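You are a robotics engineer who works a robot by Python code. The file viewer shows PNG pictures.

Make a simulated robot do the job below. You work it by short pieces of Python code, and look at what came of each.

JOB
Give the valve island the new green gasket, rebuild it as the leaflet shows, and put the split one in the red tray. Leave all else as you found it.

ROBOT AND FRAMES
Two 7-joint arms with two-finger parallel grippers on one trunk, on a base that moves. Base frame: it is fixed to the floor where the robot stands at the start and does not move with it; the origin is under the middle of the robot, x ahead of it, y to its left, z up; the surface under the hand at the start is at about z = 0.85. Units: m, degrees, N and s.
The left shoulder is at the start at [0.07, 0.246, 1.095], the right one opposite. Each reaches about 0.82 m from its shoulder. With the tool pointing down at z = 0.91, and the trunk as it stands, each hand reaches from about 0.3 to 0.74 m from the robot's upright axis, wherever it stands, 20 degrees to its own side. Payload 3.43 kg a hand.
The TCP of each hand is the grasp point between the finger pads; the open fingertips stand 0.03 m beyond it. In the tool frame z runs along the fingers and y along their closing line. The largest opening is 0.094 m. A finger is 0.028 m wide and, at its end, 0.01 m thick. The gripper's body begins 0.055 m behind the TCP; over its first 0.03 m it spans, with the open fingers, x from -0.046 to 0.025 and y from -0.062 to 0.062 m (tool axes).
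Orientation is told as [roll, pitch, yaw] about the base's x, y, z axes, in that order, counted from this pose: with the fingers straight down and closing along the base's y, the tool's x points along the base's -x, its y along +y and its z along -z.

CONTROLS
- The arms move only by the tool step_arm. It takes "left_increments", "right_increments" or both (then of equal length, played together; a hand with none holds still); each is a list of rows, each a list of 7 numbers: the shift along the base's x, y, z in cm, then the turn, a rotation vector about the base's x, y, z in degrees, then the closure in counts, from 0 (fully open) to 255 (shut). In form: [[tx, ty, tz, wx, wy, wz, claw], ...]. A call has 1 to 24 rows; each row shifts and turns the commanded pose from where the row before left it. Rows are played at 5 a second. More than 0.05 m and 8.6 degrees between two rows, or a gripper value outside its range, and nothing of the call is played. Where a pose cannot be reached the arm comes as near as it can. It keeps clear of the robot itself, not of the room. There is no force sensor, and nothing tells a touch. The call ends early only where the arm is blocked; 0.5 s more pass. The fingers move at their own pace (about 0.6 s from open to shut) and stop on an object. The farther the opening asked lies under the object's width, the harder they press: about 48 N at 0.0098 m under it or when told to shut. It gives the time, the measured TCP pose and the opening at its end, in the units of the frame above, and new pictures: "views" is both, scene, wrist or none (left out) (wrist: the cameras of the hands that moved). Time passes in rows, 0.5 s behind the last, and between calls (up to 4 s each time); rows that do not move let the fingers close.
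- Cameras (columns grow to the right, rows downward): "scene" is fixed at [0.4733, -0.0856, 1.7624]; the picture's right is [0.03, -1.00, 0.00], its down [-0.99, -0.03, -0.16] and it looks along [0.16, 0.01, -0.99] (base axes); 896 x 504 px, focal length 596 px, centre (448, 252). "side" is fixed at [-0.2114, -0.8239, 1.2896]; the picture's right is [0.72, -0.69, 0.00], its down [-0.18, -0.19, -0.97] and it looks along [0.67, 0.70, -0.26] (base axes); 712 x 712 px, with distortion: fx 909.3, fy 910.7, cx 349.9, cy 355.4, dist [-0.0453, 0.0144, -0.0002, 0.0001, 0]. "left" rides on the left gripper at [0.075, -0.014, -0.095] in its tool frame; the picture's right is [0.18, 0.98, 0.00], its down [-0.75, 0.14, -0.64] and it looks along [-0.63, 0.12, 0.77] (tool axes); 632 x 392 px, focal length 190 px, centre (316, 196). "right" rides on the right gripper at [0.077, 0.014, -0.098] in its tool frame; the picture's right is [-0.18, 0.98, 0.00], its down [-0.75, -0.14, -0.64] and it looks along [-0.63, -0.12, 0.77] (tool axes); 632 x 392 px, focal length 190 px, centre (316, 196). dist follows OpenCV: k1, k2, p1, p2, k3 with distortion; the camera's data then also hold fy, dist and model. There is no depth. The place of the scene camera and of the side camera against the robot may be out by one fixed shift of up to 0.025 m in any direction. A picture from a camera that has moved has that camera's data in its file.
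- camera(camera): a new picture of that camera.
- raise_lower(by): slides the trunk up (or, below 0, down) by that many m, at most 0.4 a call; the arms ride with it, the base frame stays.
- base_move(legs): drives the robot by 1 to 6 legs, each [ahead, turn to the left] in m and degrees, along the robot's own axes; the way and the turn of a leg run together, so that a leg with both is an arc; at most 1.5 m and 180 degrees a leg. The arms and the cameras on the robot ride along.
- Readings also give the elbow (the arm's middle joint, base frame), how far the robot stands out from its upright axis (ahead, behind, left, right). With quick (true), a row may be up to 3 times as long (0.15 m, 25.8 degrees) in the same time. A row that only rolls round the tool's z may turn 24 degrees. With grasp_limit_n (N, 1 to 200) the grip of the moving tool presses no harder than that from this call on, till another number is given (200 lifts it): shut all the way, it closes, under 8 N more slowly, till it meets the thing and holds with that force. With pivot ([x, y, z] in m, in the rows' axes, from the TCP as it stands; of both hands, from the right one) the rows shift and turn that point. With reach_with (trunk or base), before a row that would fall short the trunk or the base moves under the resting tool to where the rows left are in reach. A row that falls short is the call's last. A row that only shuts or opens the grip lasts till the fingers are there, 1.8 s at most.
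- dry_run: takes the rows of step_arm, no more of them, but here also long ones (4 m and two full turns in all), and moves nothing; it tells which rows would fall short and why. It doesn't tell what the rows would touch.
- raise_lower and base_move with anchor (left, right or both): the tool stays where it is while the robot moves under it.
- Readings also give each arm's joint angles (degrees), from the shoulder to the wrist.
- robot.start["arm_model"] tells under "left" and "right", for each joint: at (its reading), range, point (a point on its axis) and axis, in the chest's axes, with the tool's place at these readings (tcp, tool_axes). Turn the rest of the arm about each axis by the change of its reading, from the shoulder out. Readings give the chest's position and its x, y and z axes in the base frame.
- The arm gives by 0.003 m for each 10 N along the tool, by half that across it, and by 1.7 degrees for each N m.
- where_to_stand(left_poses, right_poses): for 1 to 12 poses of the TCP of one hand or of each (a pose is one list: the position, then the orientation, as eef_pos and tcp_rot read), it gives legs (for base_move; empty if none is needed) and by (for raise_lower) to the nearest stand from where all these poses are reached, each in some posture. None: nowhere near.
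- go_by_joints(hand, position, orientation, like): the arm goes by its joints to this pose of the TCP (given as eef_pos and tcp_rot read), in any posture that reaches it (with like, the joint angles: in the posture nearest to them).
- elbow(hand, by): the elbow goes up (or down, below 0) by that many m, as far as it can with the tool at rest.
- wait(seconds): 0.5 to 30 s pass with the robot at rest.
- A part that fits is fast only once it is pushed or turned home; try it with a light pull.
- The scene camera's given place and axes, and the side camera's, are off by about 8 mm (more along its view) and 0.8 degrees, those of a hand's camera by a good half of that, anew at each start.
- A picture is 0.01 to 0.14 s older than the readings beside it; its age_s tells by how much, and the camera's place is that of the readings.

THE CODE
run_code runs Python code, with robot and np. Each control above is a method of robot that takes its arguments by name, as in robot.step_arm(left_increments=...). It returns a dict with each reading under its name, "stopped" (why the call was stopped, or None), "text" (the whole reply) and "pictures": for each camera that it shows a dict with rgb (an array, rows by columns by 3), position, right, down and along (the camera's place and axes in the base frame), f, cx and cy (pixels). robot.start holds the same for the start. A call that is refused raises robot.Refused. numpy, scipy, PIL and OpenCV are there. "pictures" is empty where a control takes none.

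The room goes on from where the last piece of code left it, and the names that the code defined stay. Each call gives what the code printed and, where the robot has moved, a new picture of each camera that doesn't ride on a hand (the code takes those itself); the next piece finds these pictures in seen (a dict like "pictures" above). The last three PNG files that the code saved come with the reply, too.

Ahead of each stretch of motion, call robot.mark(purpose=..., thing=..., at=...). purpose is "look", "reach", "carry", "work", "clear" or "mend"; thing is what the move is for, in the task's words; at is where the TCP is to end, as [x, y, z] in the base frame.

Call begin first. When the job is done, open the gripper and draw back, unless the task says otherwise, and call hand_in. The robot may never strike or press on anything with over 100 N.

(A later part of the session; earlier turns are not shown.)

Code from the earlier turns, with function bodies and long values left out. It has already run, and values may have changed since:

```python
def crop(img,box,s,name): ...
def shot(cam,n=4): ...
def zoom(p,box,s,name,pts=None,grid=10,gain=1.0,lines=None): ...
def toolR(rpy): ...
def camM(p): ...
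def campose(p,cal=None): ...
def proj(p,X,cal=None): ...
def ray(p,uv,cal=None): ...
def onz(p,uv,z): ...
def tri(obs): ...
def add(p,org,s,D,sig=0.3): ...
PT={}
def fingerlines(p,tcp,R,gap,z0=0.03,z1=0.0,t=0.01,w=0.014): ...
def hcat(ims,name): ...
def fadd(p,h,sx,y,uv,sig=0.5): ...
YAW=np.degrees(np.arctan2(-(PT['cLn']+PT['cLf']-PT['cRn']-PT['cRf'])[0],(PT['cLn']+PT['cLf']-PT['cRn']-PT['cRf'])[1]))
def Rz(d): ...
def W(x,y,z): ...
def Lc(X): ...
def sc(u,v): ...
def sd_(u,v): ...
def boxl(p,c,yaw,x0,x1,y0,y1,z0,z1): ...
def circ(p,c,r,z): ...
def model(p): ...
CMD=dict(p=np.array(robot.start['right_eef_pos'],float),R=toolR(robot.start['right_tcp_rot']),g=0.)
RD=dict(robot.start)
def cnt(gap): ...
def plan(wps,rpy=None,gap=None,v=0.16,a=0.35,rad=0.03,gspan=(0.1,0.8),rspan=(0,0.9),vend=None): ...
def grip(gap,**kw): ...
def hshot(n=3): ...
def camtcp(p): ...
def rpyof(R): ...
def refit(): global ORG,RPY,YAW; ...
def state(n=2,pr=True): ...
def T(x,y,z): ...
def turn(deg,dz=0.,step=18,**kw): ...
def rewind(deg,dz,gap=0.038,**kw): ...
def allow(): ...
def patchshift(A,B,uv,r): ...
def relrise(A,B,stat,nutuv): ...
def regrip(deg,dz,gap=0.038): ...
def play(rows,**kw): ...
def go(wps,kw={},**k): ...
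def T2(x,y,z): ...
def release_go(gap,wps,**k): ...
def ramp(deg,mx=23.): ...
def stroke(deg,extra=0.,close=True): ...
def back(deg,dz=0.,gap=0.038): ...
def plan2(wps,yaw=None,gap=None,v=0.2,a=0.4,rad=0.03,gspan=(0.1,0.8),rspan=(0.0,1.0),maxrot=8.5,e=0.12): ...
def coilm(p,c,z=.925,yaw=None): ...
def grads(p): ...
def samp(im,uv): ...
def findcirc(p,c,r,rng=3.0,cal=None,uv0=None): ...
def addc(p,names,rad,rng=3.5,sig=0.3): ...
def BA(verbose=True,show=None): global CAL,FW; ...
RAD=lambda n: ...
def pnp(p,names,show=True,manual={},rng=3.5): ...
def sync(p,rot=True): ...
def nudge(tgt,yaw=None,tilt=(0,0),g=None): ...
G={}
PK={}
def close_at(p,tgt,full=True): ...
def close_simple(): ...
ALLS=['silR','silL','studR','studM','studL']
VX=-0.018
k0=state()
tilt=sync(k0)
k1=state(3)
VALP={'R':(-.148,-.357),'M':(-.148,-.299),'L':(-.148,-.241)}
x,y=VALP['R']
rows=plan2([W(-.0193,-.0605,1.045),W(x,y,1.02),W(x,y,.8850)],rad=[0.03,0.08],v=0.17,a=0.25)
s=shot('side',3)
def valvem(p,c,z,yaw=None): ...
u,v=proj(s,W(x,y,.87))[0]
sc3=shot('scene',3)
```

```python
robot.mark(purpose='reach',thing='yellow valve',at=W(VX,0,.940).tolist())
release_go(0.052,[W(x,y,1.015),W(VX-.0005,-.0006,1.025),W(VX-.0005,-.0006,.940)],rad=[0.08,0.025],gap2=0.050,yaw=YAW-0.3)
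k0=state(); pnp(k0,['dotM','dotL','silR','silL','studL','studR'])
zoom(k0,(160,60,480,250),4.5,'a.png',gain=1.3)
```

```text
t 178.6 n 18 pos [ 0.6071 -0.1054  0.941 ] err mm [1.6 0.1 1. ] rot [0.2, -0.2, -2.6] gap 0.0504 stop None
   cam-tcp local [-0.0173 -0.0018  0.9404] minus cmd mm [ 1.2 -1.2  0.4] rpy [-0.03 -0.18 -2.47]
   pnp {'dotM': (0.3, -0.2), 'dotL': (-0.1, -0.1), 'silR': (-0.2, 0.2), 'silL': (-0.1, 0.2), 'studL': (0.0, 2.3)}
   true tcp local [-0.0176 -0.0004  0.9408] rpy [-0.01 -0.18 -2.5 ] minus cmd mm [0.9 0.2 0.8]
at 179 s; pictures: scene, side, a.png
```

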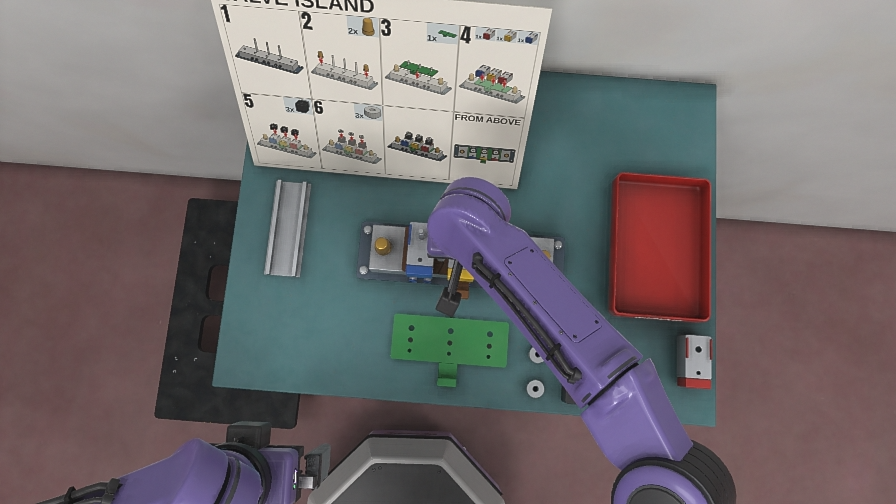

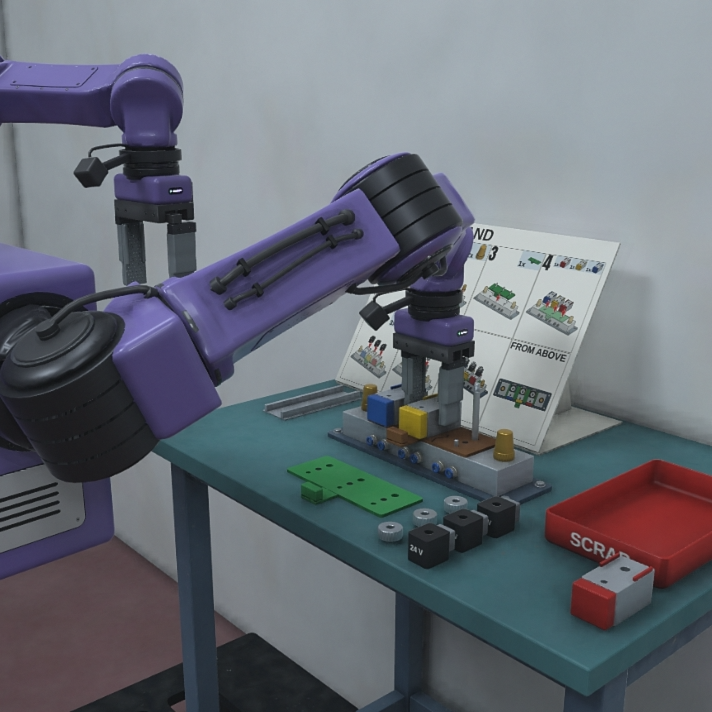

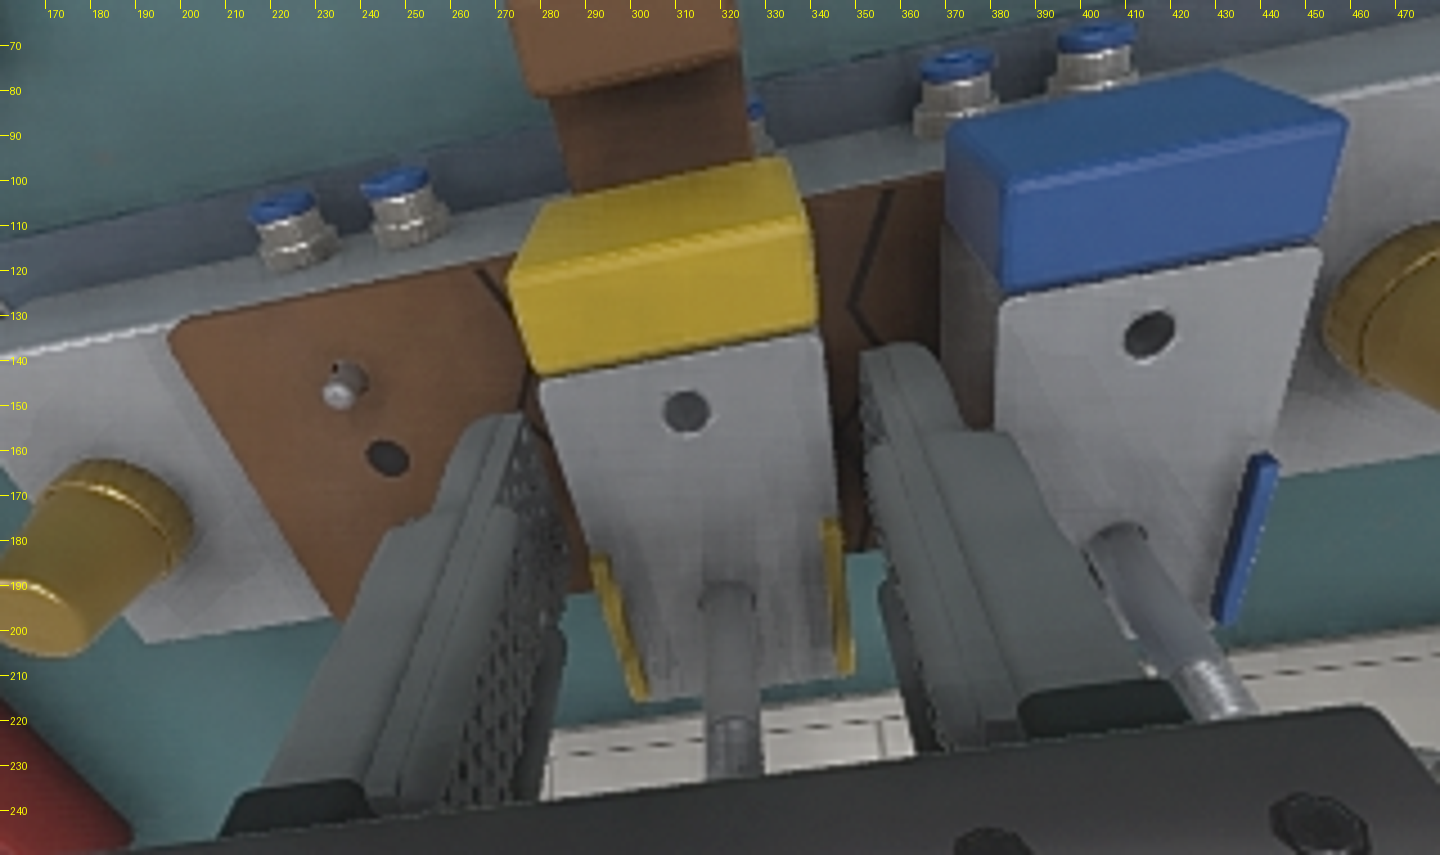

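```python
_pnp=pnp
def pnp(p,names,**k):
    ok=[n for n in names if (lambda uv: uv[1]<247-(uv[0]-160)*0.088-9)(proj(p,PT[n])[0])]
    return _pnp(p,ok,**k)
close_simple()
G['vM']=state(3); pnp(G['vM'],['dotM','dotL']+ALLS)
assert 0.034<RD['right_finger_gap']<0.043
x,y=VALP['M']
robot.mark(purpose='carry',thing='yellow valve, to the table',at=W(x,y,.897).tolist())
go([W(VX-.0005,-.0006,1.052),W(x,y,1.03),W(x,y,.8952)],rad=[0.028,0.08],v=0.17,a=0.25)
PK['vM']=state(3)
robot.mark(purpose='reach',thing='blue valve',at=W(VX,.06,.940).tolist())
release_go(0.050,[W(x,y,1.02),W(VX-.0007,.0598,1.025),W(VX-.0007,.0598,.9395)],rad=[0.08,0.022])
k0=state(); pnp(k0,['dotL']+ALLS)
zoom(k0,(140,60,460,250),4.5,'a.png',gain=1.3)
```

```text
t 179.6 n 1 pos [ 0.6072 -0.105   0.9413] err mm [1.7 0.5 1.3] rot [0.1, -0.3, -2.6] gap 0.0375 stop None
   cam-tcp local [-0.0165 -0.0007  0.9404] minus cmd mm [ 2.  -0.1  0.4] rpy [-0.13 -0.27 -2.55]
   pnp {'dotM': (0.4, -0.2), 'dotL': (-0.2, -0.0), 'silR': (-0.5, 0.4), 'silL': (0.3, 0.2)}
   true tcp local [-0.0175  0.0001  0.9407] rpy [-0.14 -0.26 -2.56] minus cmd mm [1.  0.7 0.7]
t 184.0 n 20 pos [ 0.4635 -0.397   0.8976] err mm [2.2 0.1 2.4] rot [0.0, -0.3, -2.7] gap 0.0375 stop None
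   cam-tcp local [-0.1448 -0.2993  0.8969] minus cmd mm [ 3.2 -0.3  1.7] rpy [-0.26 -0.19 -2.5 ]
t 188.4 n 18 pos [ 0.6084 -0.0438  0.9398] err mm [0.1 1.3 0.3] rot [0.0, -0.2, -3.1] gap 0.0506 stop None
   cam-tcp local [-0.018   0.0619  0.9397] minus cmd mm [0.7 2.1 0.2] rpy [-0.12 -0.28 -3.14]
   pnp {'dotL': (0.2, -0.3), 'silR': (-0.1, 0.4), 'silL': (-0.4, 0.4)}
   true tcp local [-0.0192  0.0625  0.9389] rpy [-0.16 -0.25 -3.14] minus cmd mm [-0.5  2.7 -0.6]
at 188 s; pictures: scene, side, a.png
```

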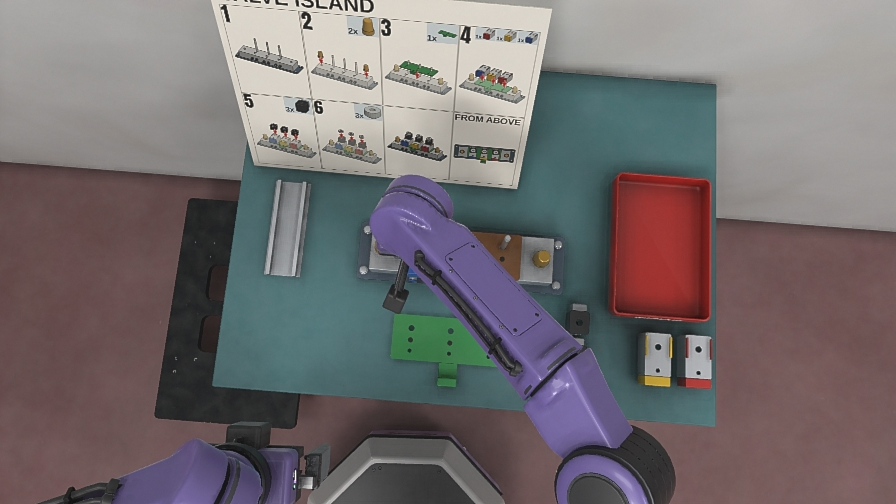

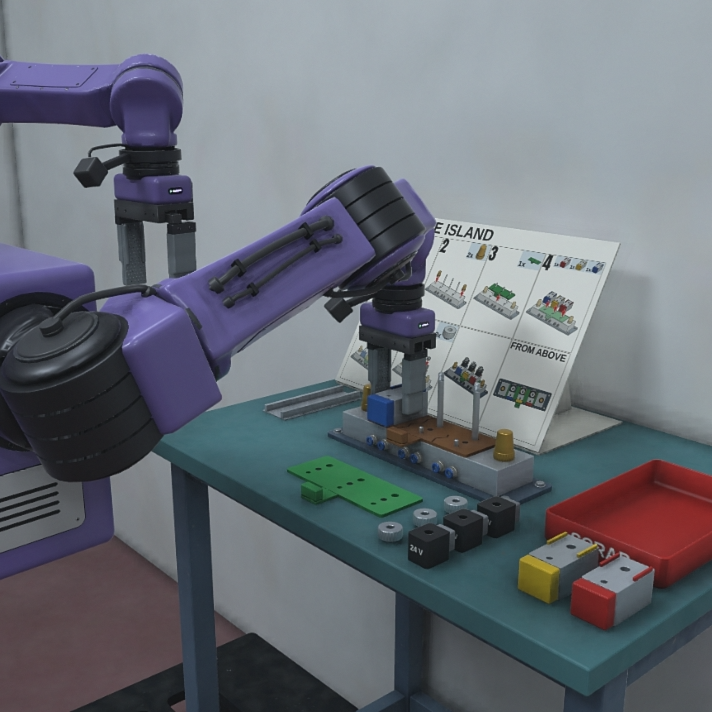

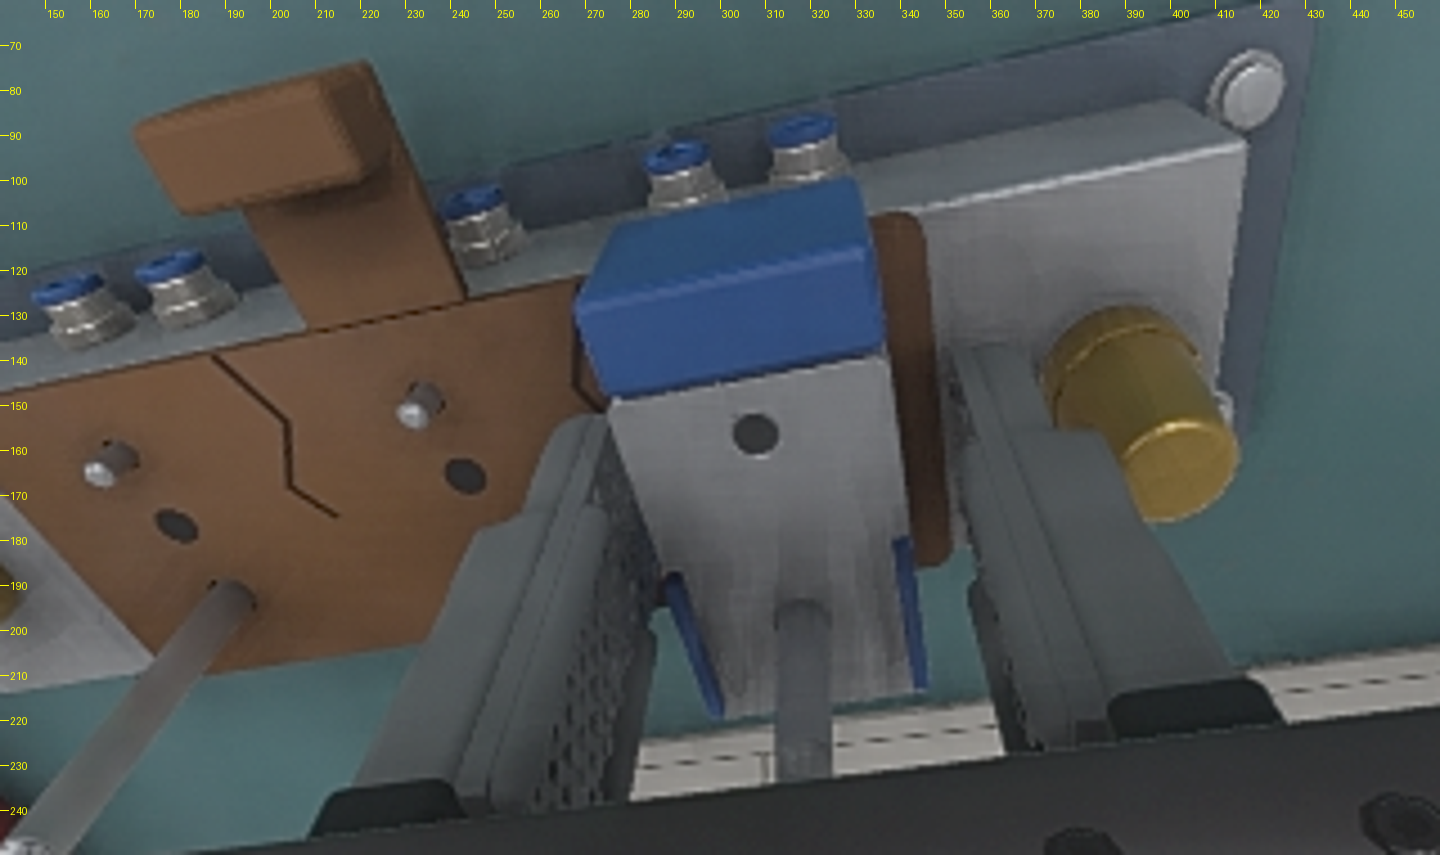

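```python
tilt=sync(k0); print(tilt)
play([nudge(W(-.0185,.060,.940),yaw=YAW,g=CMD['g']),[0,0,0,0,0,0,255.]])
G['vL']=state(3); pnp(G['vL'],['dotL']+ALLS)
assert 0.034<RD['right_finger_gap']<0.043
x,y=VALP['L']
robot.mark(purpose='carry',thing='blue valve, to the table',at=W(x,y,.897).tolist())
go([W(-.0185,.060,1.052),W(x+.003,y,1.03),W(x+.003,y,.8952)],rad=[0.028,0.08],v=0.17,a=0.25)
PK['vL']=state(3)
sc4=shot('scene',5); s4=shot('side',4)
zoom(sc4,(350,205,574,395),6,'a.png')
hcat([zoom(x,(250,90,390,240),5,None,gain=1.3) for x in (G['vL'],PK['vL'])],'b.png')
```

```text
[-0.0373  0.2041]
t 189.5 n 2 pos [ 0.6103 -0.0473  0.9392] err mm [ 1.8 -2.4 -0.8] rot [0.3, -0.1, -2.5] gap 0.0378 stop None
   cam-tcp local [-0.0166  0.06    0.9392] minus cmd mm [ 1.9  0.  -0.8] rpy [-0.03 -0.17 -2.43]
   pnp {'dotL': (0.1, -0.2), 'silR': (-0.3, 0.3), 'silL': (-0.3, 0.4)}
   true tcp local [-0.0178  0.0601  0.9398] rpy [-0.11 -0.14 -2.49] minus cmd mm [ 0.7  0.1 -0.2]
t 193.9 n 20 pos [ 0.4684 -0.3417  0.8957] err mm [ 1.2 -2.4  0.5] rot [-0.1, -0.2, -2.5] gap 0.0378 stop None
   cam-tcp local [-0.1437 -0.2427  0.895 ] minus cmd mm [ 1.3 -1.7 -0.2] rpy [-0.21 -0.35 -2.45]
at 194 s; pictures: scene, side, a.png, b.png
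```

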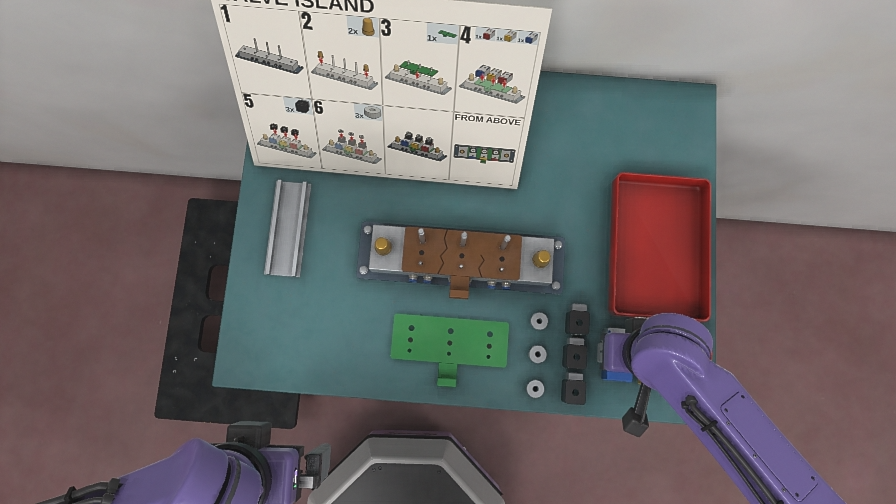

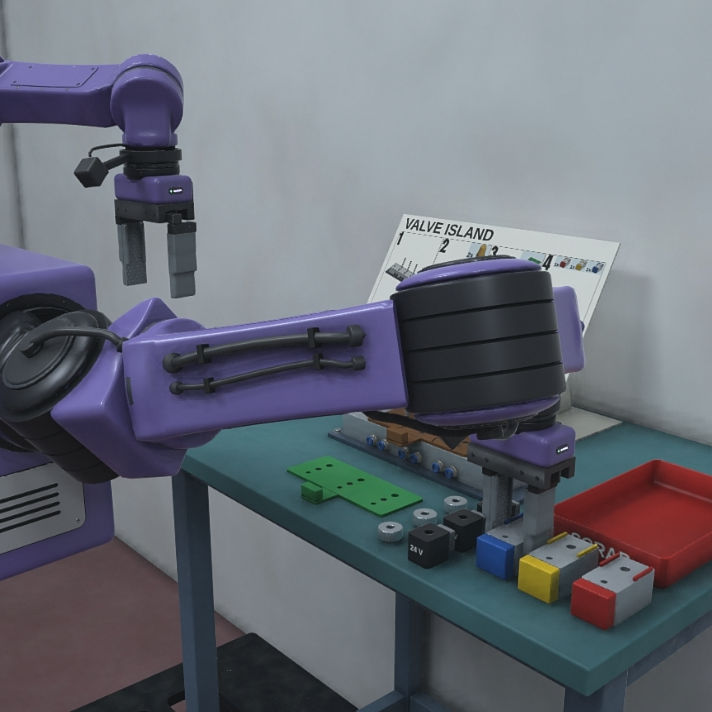

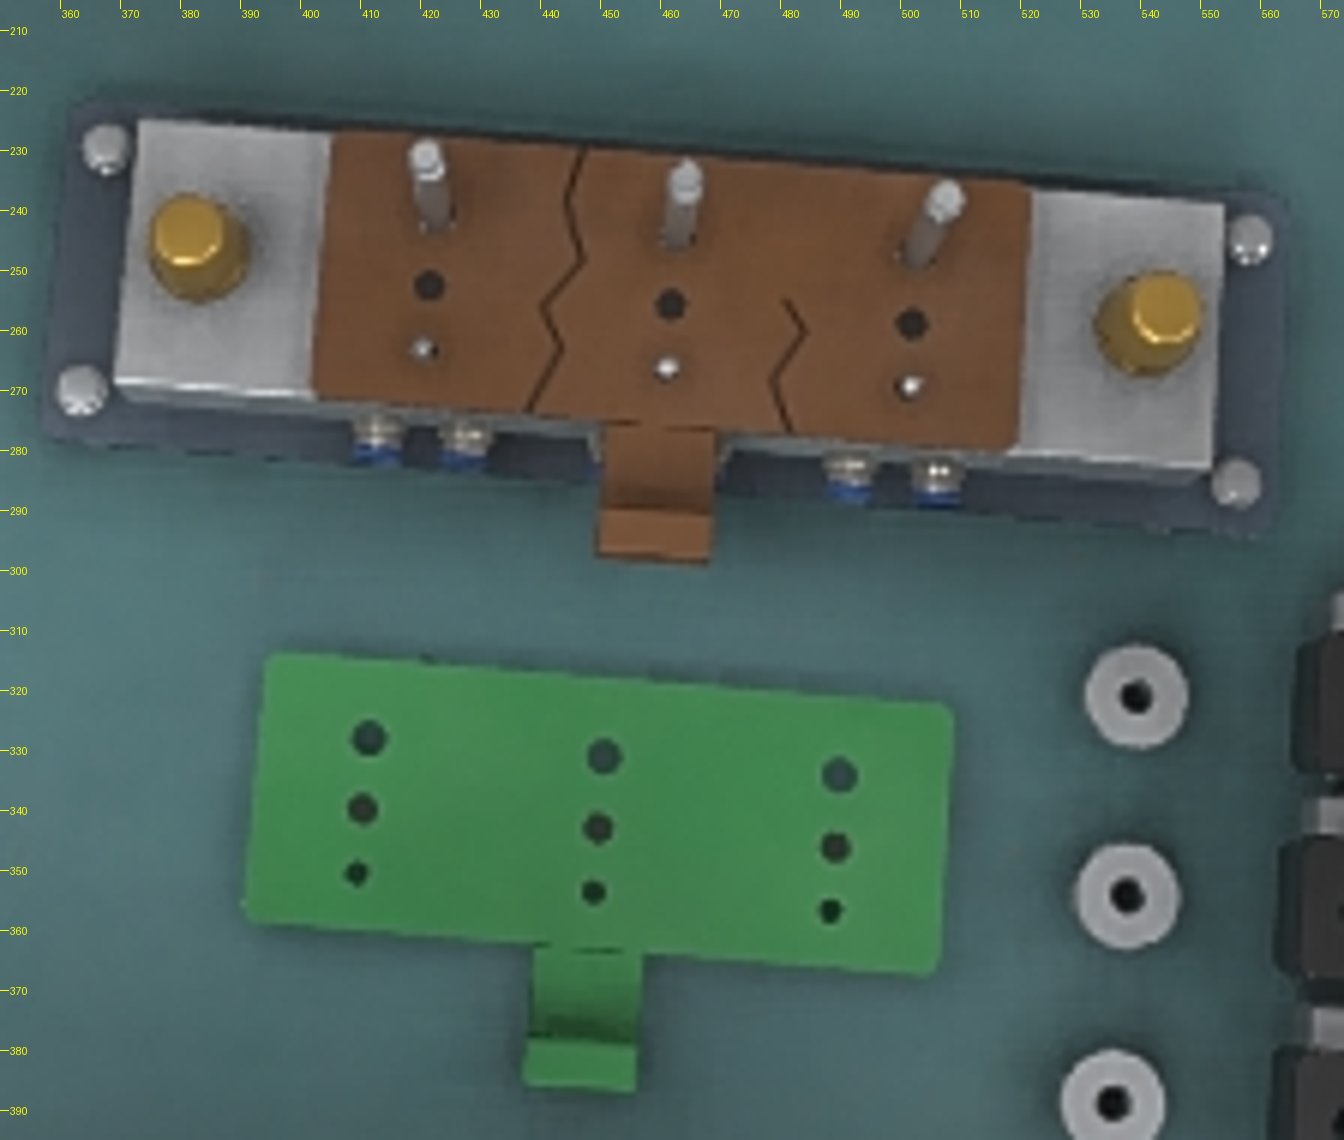

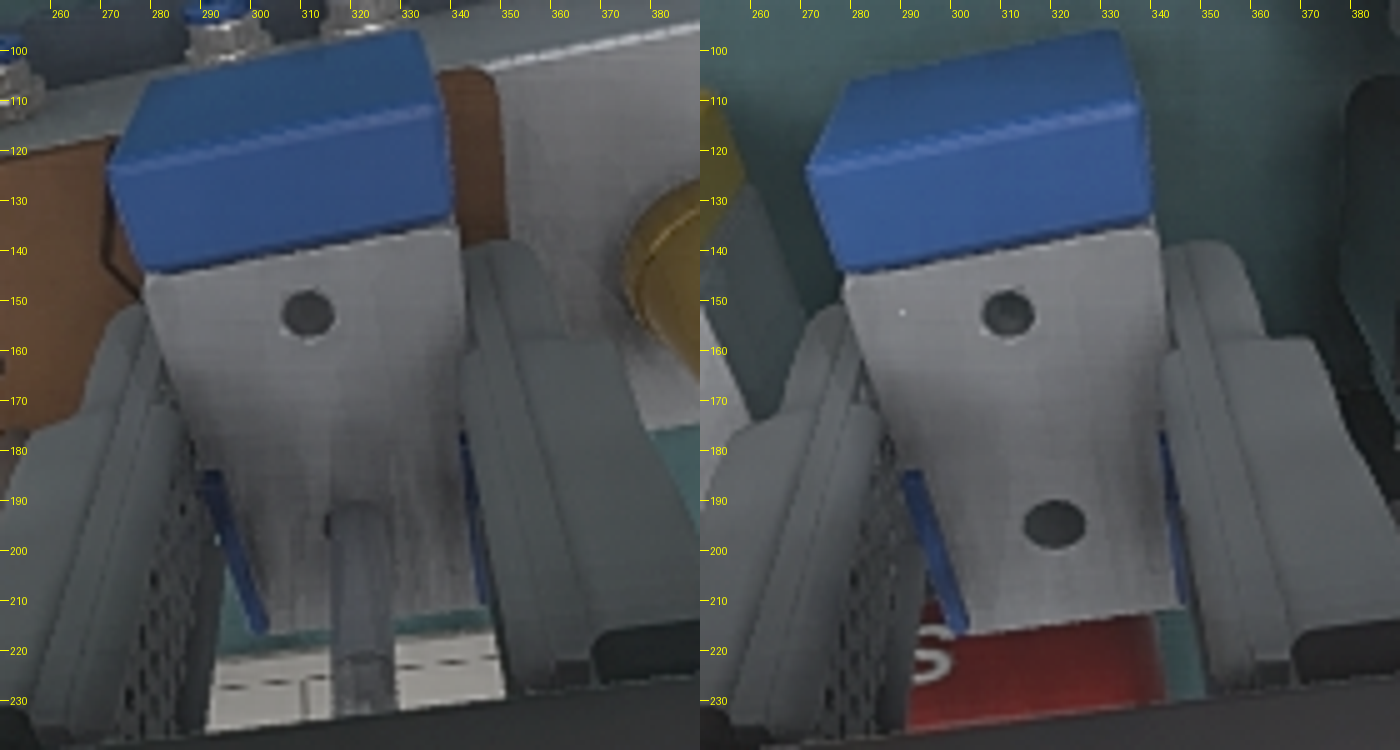

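```python
print('tab old',Lc(tri([sc(596,548),sd_(533,417)])),Lc(tri([sc(711,556),sd_(607,445)])),Lc(tri([sc(713,515),sd_(639,436)])))
print('tab new',Lc(tri([sc(524,1080),sd_(106,696)])),Lc(tri([sc(635,1088),sd_(180,727)])),Lc(tri([sc(637,1046),sd_(213,715)])))
print({n:Lc(PT[n]) for n in('bigL','bigM','bigR','midM','smM')})
for k,uv in dict(L=(429,286),M=(671,305),R=(912,324)).items():
    PT['omid'+k]=onz(sc4,(350+uv[0]/6,205+uv[1]/6),.891); print(k,Lc(PT['omid'+k]))
x,y=VALP['L']; x+=.003
robot.mark(purpose='reach',thing='split gasket, by its tab',at=W(-.076,0,.9195).tolist())
release_go(0.050,[W(x,y,0.99),W(-.0765,-.0005,0.99),W(-.0765,-.0005,.9195)],rad=[0.06,0.035],gap2=0.044,yaw=YAW-0.2)
k0=state(); pnp(k0,['omidL','omidM','omidR']+ALLS)
zoom(k0,(140,90,500,250),4,'a.png',gain=1.3,pts=list(k0['U'].values()))
```

```text
tab old [-0.0809  0.0138  0.9049] [-0.0811 -0.0136  0.9054] [-0.0709 -0.0137  0.9051]
tab new [-0.2094  0.0212  0.8654] [-0.2091 -0.0061  0.8667] [-0.1991 -0.0058  0.8666]
{'bigL': array([-0.1285,  0.0676,  0.8521]), 'bigM': array([-0.1283,  0.0077,  0.8522]), 'bigR': array([-0.1283, -0.0524,  0.8521]), 'midM': array([-0.1463,  0.0077,  0.8522]), 'smM': array([-0.1624,  0.0077,  0.8522])}
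L [-0.0179  0.0603  0.891 ]
M [-0.0178  0.      0.891 ]
R [-0.0178 -0.06    0.891 ]
t 197.2 n 13 pos [ 0.5498 -0.1024  0.919 ] err mm [ 2.3  0.1 -0.5] rot [0.0, -0.4, -2.6] gap 0.0436 stop None
   cam-tcp local [-0.0734  0.0002  0.9192] minus cmd mm [ 3.1  0.7 -0.3] rpy [-0.16 -0.28 -2.48]
   pnp {'omidL': (-3.7, -0.4), 'omidM': (0.1, 0.2)}
   true tcp local [-0.0743  0.0002  0.9181] rpy [-0.22 -0.21 -2.44] minus cmd mm [ 2.2  0.7 -1.4]
at 197 s; pictures: scene, side, a.png
```

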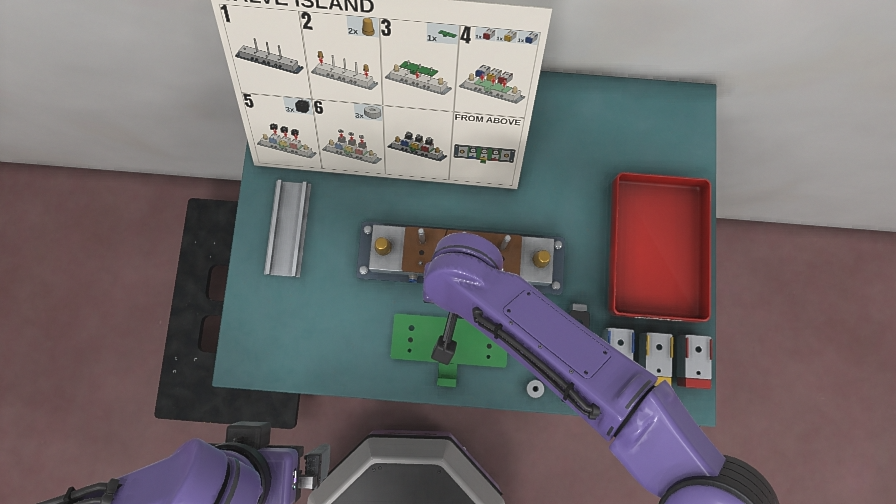

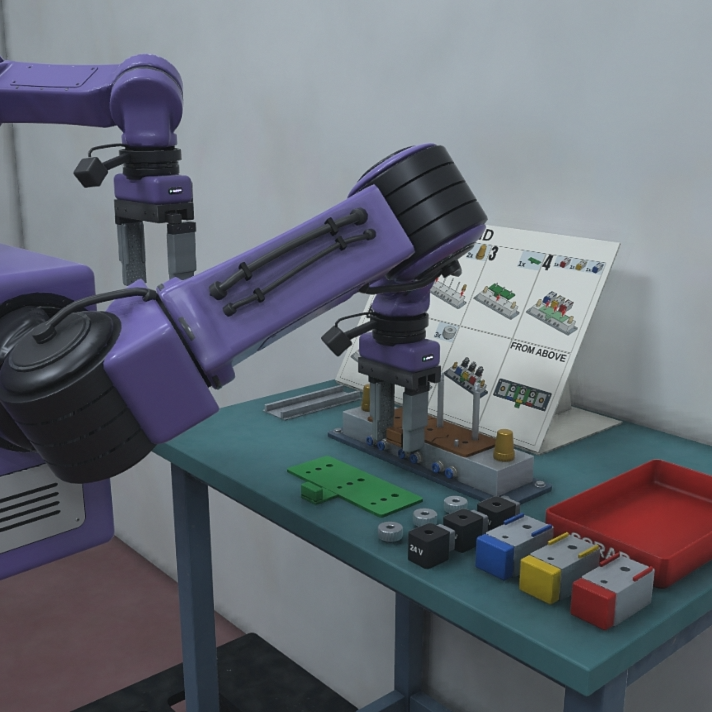

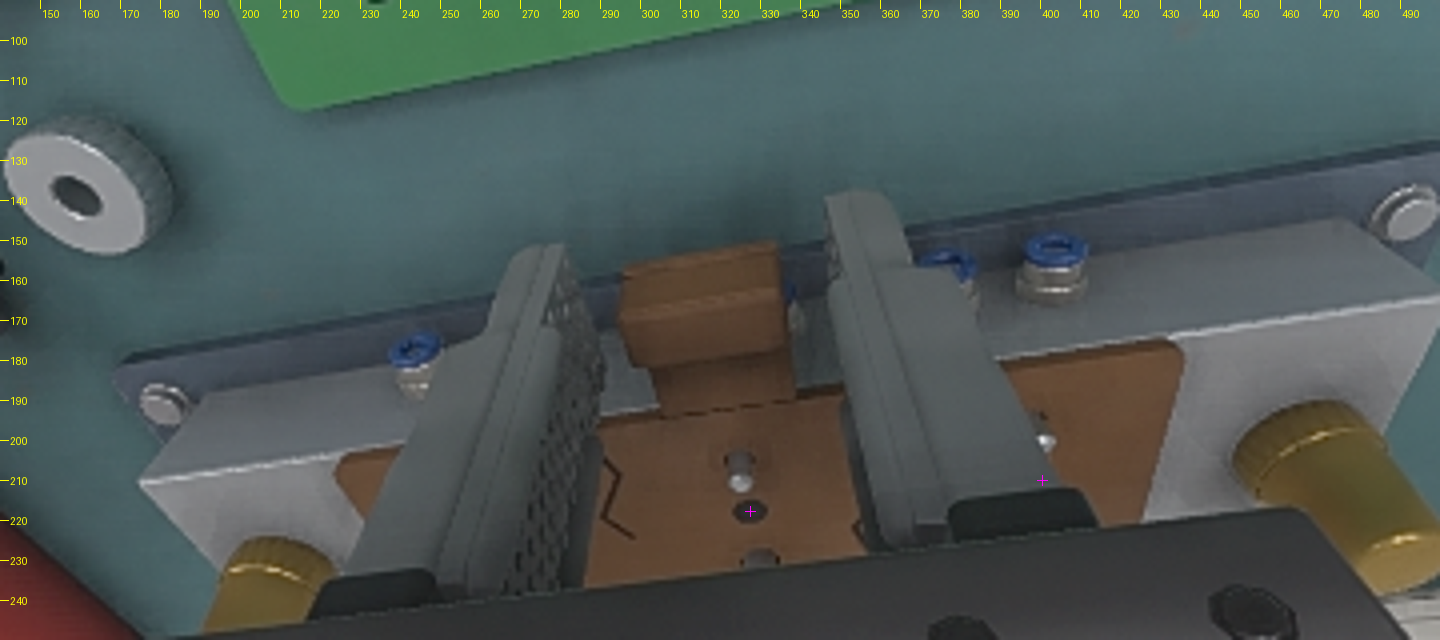

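```python
pnp(k0,['omidM'],manual=dict(bRn=(180.75,190.75),cRn=(174.5,210.25),bLn=(492.5,142.75)))
tilt=sync(k0); print(tilt,CMD['yaw'])
play([nudge(W(-.0752,0,.9190),yaw=YAW,tilt=tilt*0.5,g=CMD['g']),[0,0,0,0,0,0,255.]])
G['gO']=state(3)
robot.mark(purpose='work',thing='split gasket: lift off the studs',at=W(-.075,0,.94).tolist())
go([W(-.0752,0,.940)],v=0.06)
k1=state(3)
s=shot('side',3)
hcat([zoom(x,(250,130,450,250),3.6,None,gain=1.3) for x in (G['gO'],k1)],'a.png')
zoom(s,(345,365,525,480),8,'b.png',gain=1.4)
```

```text
pnp {'omidM': (0.1, -1.3), 'bRn': (-0.0, 0.8), 'cRn': (-0.2, -0.2), 'bLn': (0.0, 0.2)}
   true tcp local [-0.0743  0.0002  0.92  ] rpy [-0.17 -0.28 -2.56] minus cmd mm [2.2 0.7 0.5]
[-0.0256  0.2273] -2.6407690226985308
t 198.1 n 2 pos [ 0.5504 -0.1037  0.919 ] err mm [ 1.5 -1.6 -0. ] rot [0.0, 0.1, -2.8] gap 0.0273 stop None
   cam-tcp local [-0.0751 -0.0008  0.918 ] minus cmd mm [ 0.1 -0.8 -1. ] rpy [-0.13  0.04 -2.8 ]
t 199.2 n 3 pos [ 0.5486 -0.1025  0.94  ] err mm [-0.3 -0.4 -0. ] rot [0.1, 0.3, -2.7] gap 0.0274 stop None
   cam-tcp local [-0.0742 -0.0019  0.9391] minus cmd mm [ 1.  -1.9 -0.9] rpy [ 0.07  0.22 -2.68]
at 199 s; pictures: scene, side, a.png, b.png
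```

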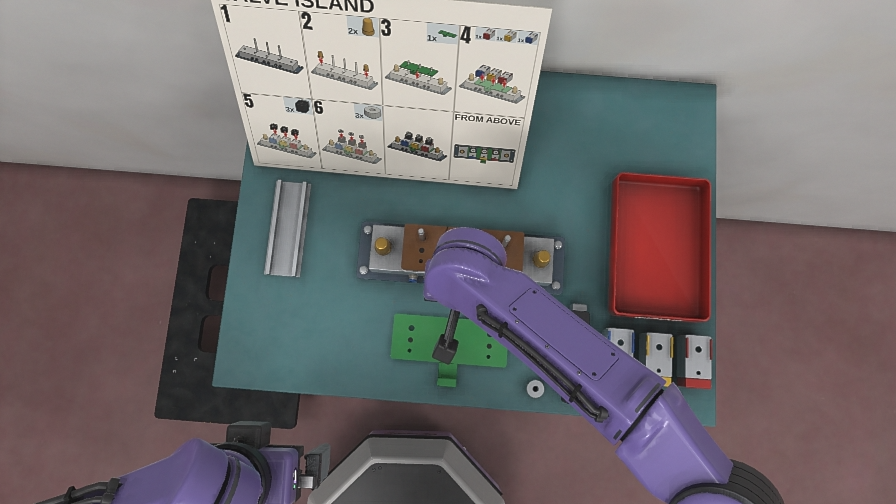

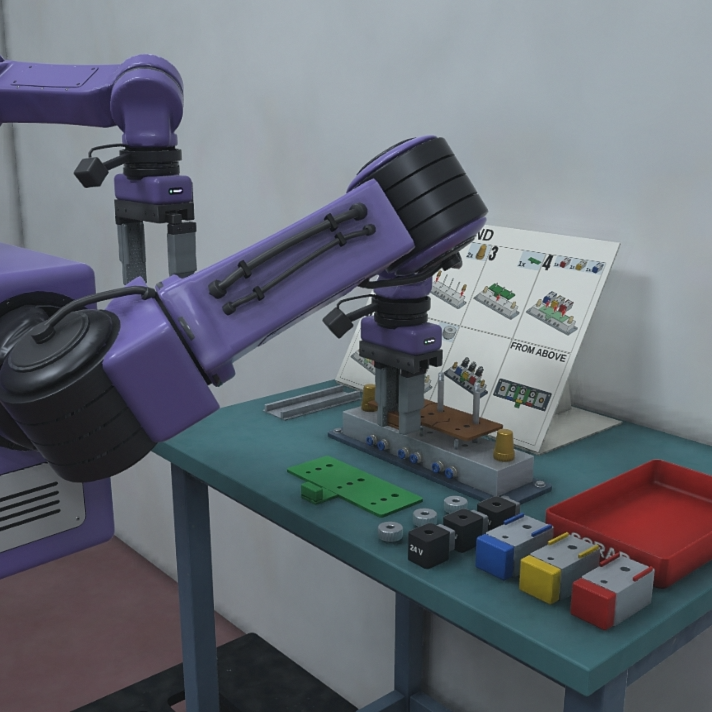

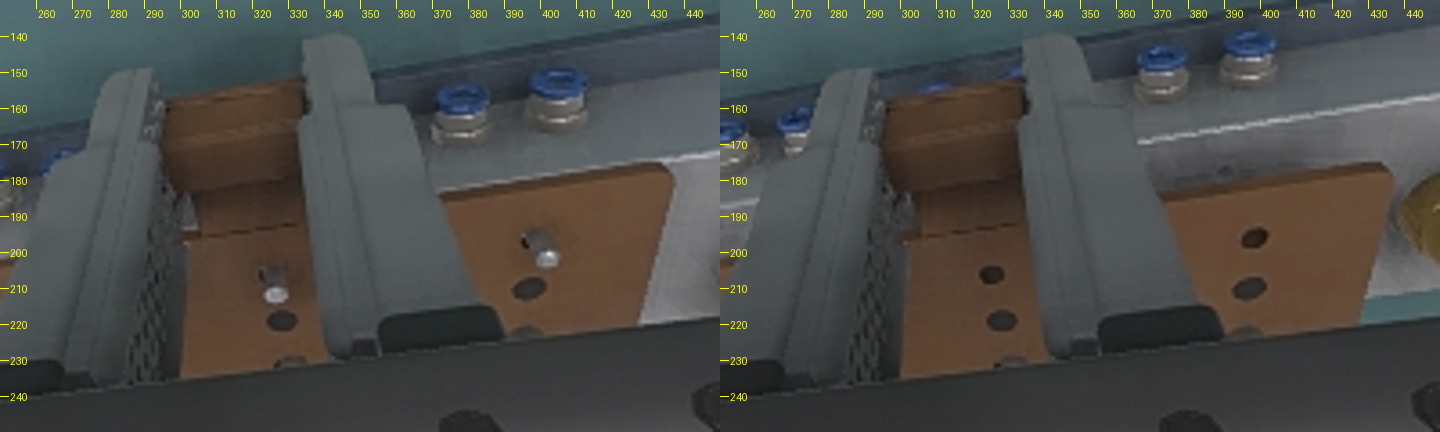

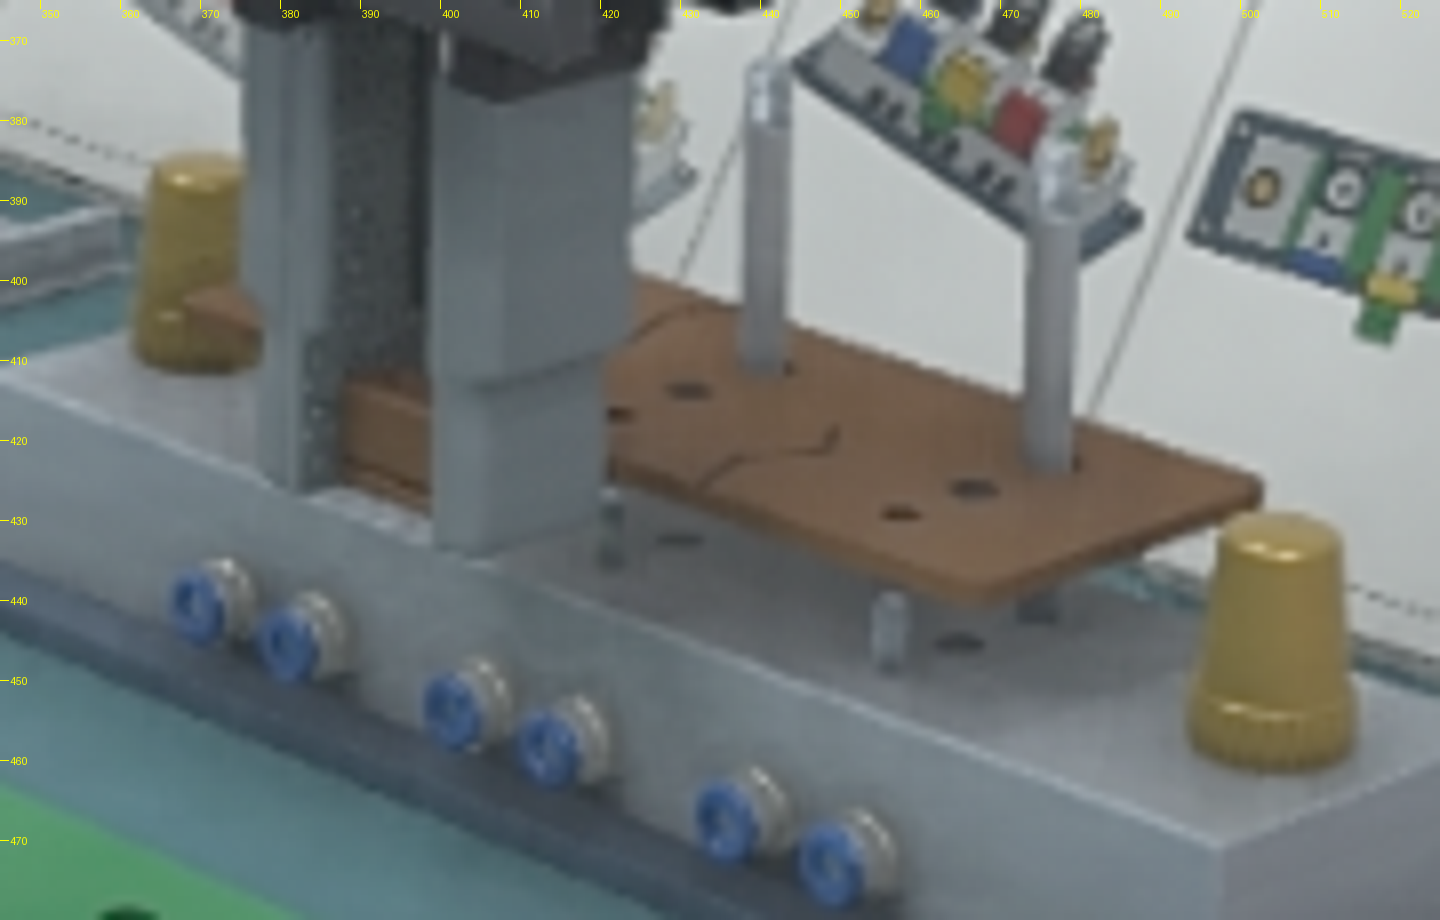

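```python
def gaskout(p,tcp,yaw,z):
    R=Rz(yaw); o=np.array([(.028,-.088),(.096,-.088),(.096,.088),(.028,.088),(.028,.014),(-.006,.014),(-.006,-.014),(.028,-.014),(.028,-.088)])
    return [proj(p,np.c_[o,np.full(len(o),z)]@R.T+[tcp[0],tcp[1],0])]
TR=W(.023,-.337,.8835)
zoom(sc4,(595,160,730,335),5,'a.png',lines=gaskout(sc4,TR,YAW+90,.851)+gaskout(sc4,TR,YAW+90,.88)+boxl(sc4,TR,YAW+90,-.016,.016,-.034,.034,.853,.88),gain=1.3)
def preview(rows,every=1):
    p=CMD['p'].copy(); y=CMD['yaw']
    for i,r in enumerate(rows):
        p=p+np.array(r[:3])/100; y+=r[5]
        if i%every==0 or i==len(rows)-1: print(i,Lc(p),round(y,1),r[6])
rows=plan2([W(-.0752,0,1.04),W(.023,-.337,1.03),TR],yaw=YAW+90,rad=[0.03,0.08],v=0.17,a=0.2,rspan=(0.25,0.82))
preview(rows)
print(robot.dry_run(right_increments=rows[:24])['text'])
```

```text
0 [-0.0752  0.      0.9435] -2.8 255.0
1 [-0.0752  0.      0.9541] -2.8 255.0
2 [-0.0752  0.      0.9716] -2.8 255.0
3 [-0.0752  0.      0.9962] -2.8 255.0
4 [-0.0742 -0.0033  1.0266] -2.8 255.0
5 [-0.0666 -0.0295  1.0391] -2.2 255.0
6 [-0.0577 -0.06    1.0382] 3.3 255.0
7 [-0.0488 -0.0906  1.0373] 11.4 255.0
8 [-0.0399 -0.1212  1.0364] 19.6 255.0
9 [-0.031  -0.1518  1.0355] 27.7 255.0
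10 [-0.022  -0.1824  1.0346] 35.9 255.0
11 [-0.0131 -0.213   1.0337] 44.0 255.0
12 [-0.0042 -0.2436  1.0328] 52.2 255.0
13 [ 0.0047 -0.2741  1.031 ] 60.3 255.0
14 [ 0.0132 -0.3032  1.0218] 68.5 255.0
15 [ 0.0196 -0.3253  1.0003] 76.7 255.0
16 [ 0.0226 -0.3355  0.9705] 84.2 255.0
17 [ 0.023  -0.337   0.9397] 87.1 255.0
18 [ 0.023  -0.337   0.9151] 87.2 255.0
19 [ 0.023  -0.337   0.8976] 87.2 255.0
20 [ 0.023 -0.337  0.887] 87.2 255.0
21 [ 0.023  -0.337   0.8835] 87.2 255.0
every row is in reach
at 199 s; pictures: scene, side, a.png
```

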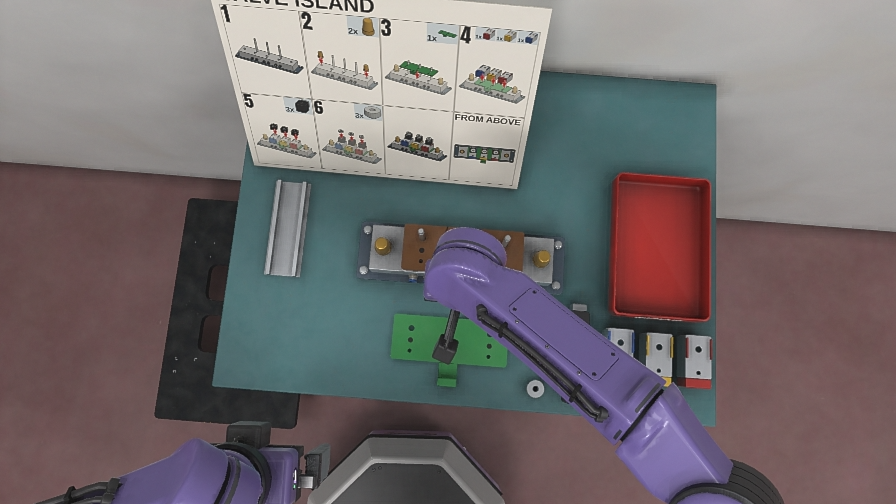

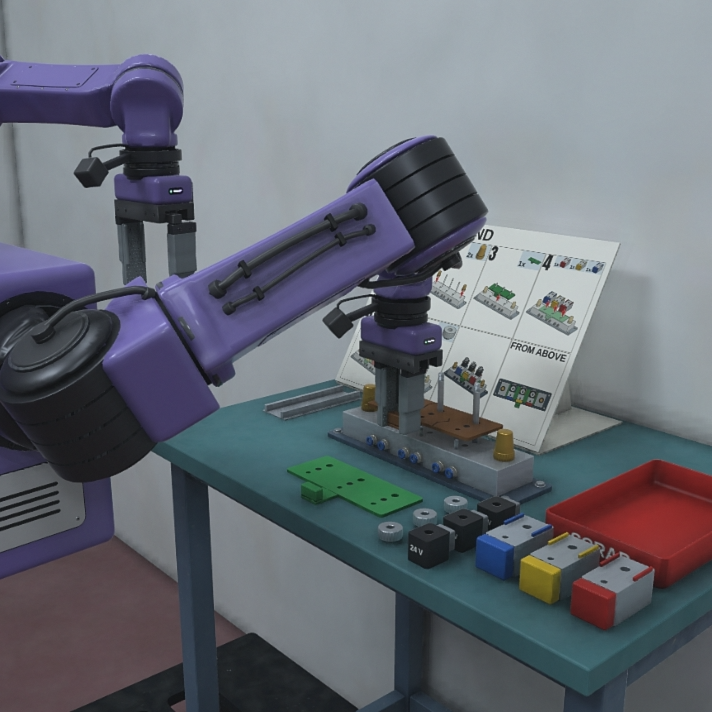

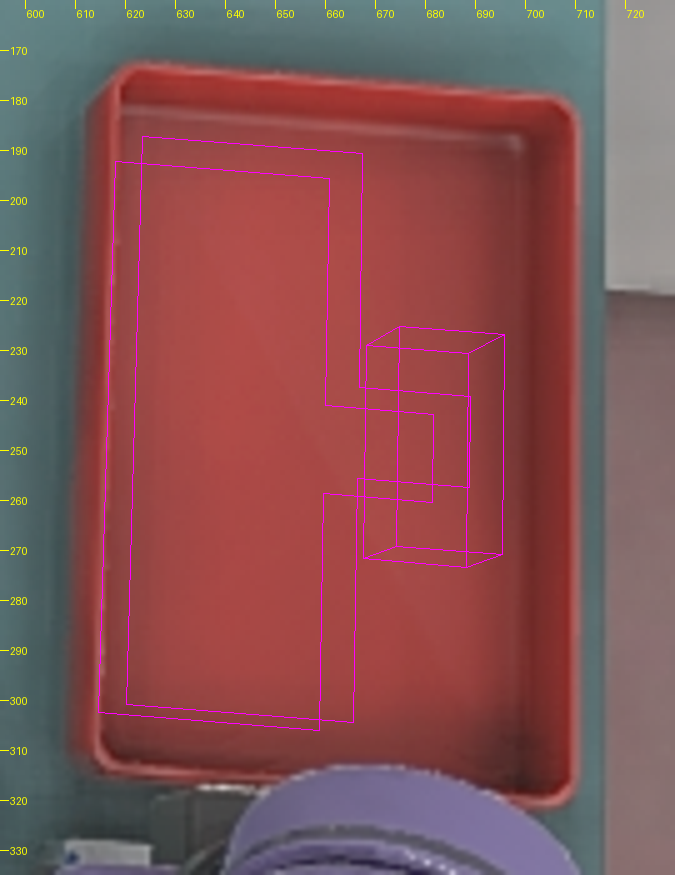

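```python
TR=W(.022,-.342,.8835)
robot.mark(purpose='carry',thing='split gasket, into the red tray',at=TR.tolist())
go([W(-.0752,0,1.04),W(.022,-.342,1.03),TR],yaw=YAW+90,rad=[0.03,0.08],v=0.17,a=0.2,rspan=(0.25,0.82))
k1=state(3)
s5=shot('side',4); sc5=shot('scene',5)
zoom(k1,(100,60,560,260),3,'a.png',gain=1.3,grid=20)
zoom(sc5,(350,205,574,395),6,'b.png')
```

```text
t 203.8 n 22 pos [ 0.628  -0.4511  0.8838] err mm [-1.  -2.6  0.3] rot [-0.3, 0.1, 87.4] gap 0.0274 stop None
   cam-tcp local [ 0.0214 -0.3465  0.8842] minus cmd mm [-0.6 -4.5  0.7] rpy [-0.31  0.08 87.44]
at 204 s; pictures: scene, side, a.png, b.png
```

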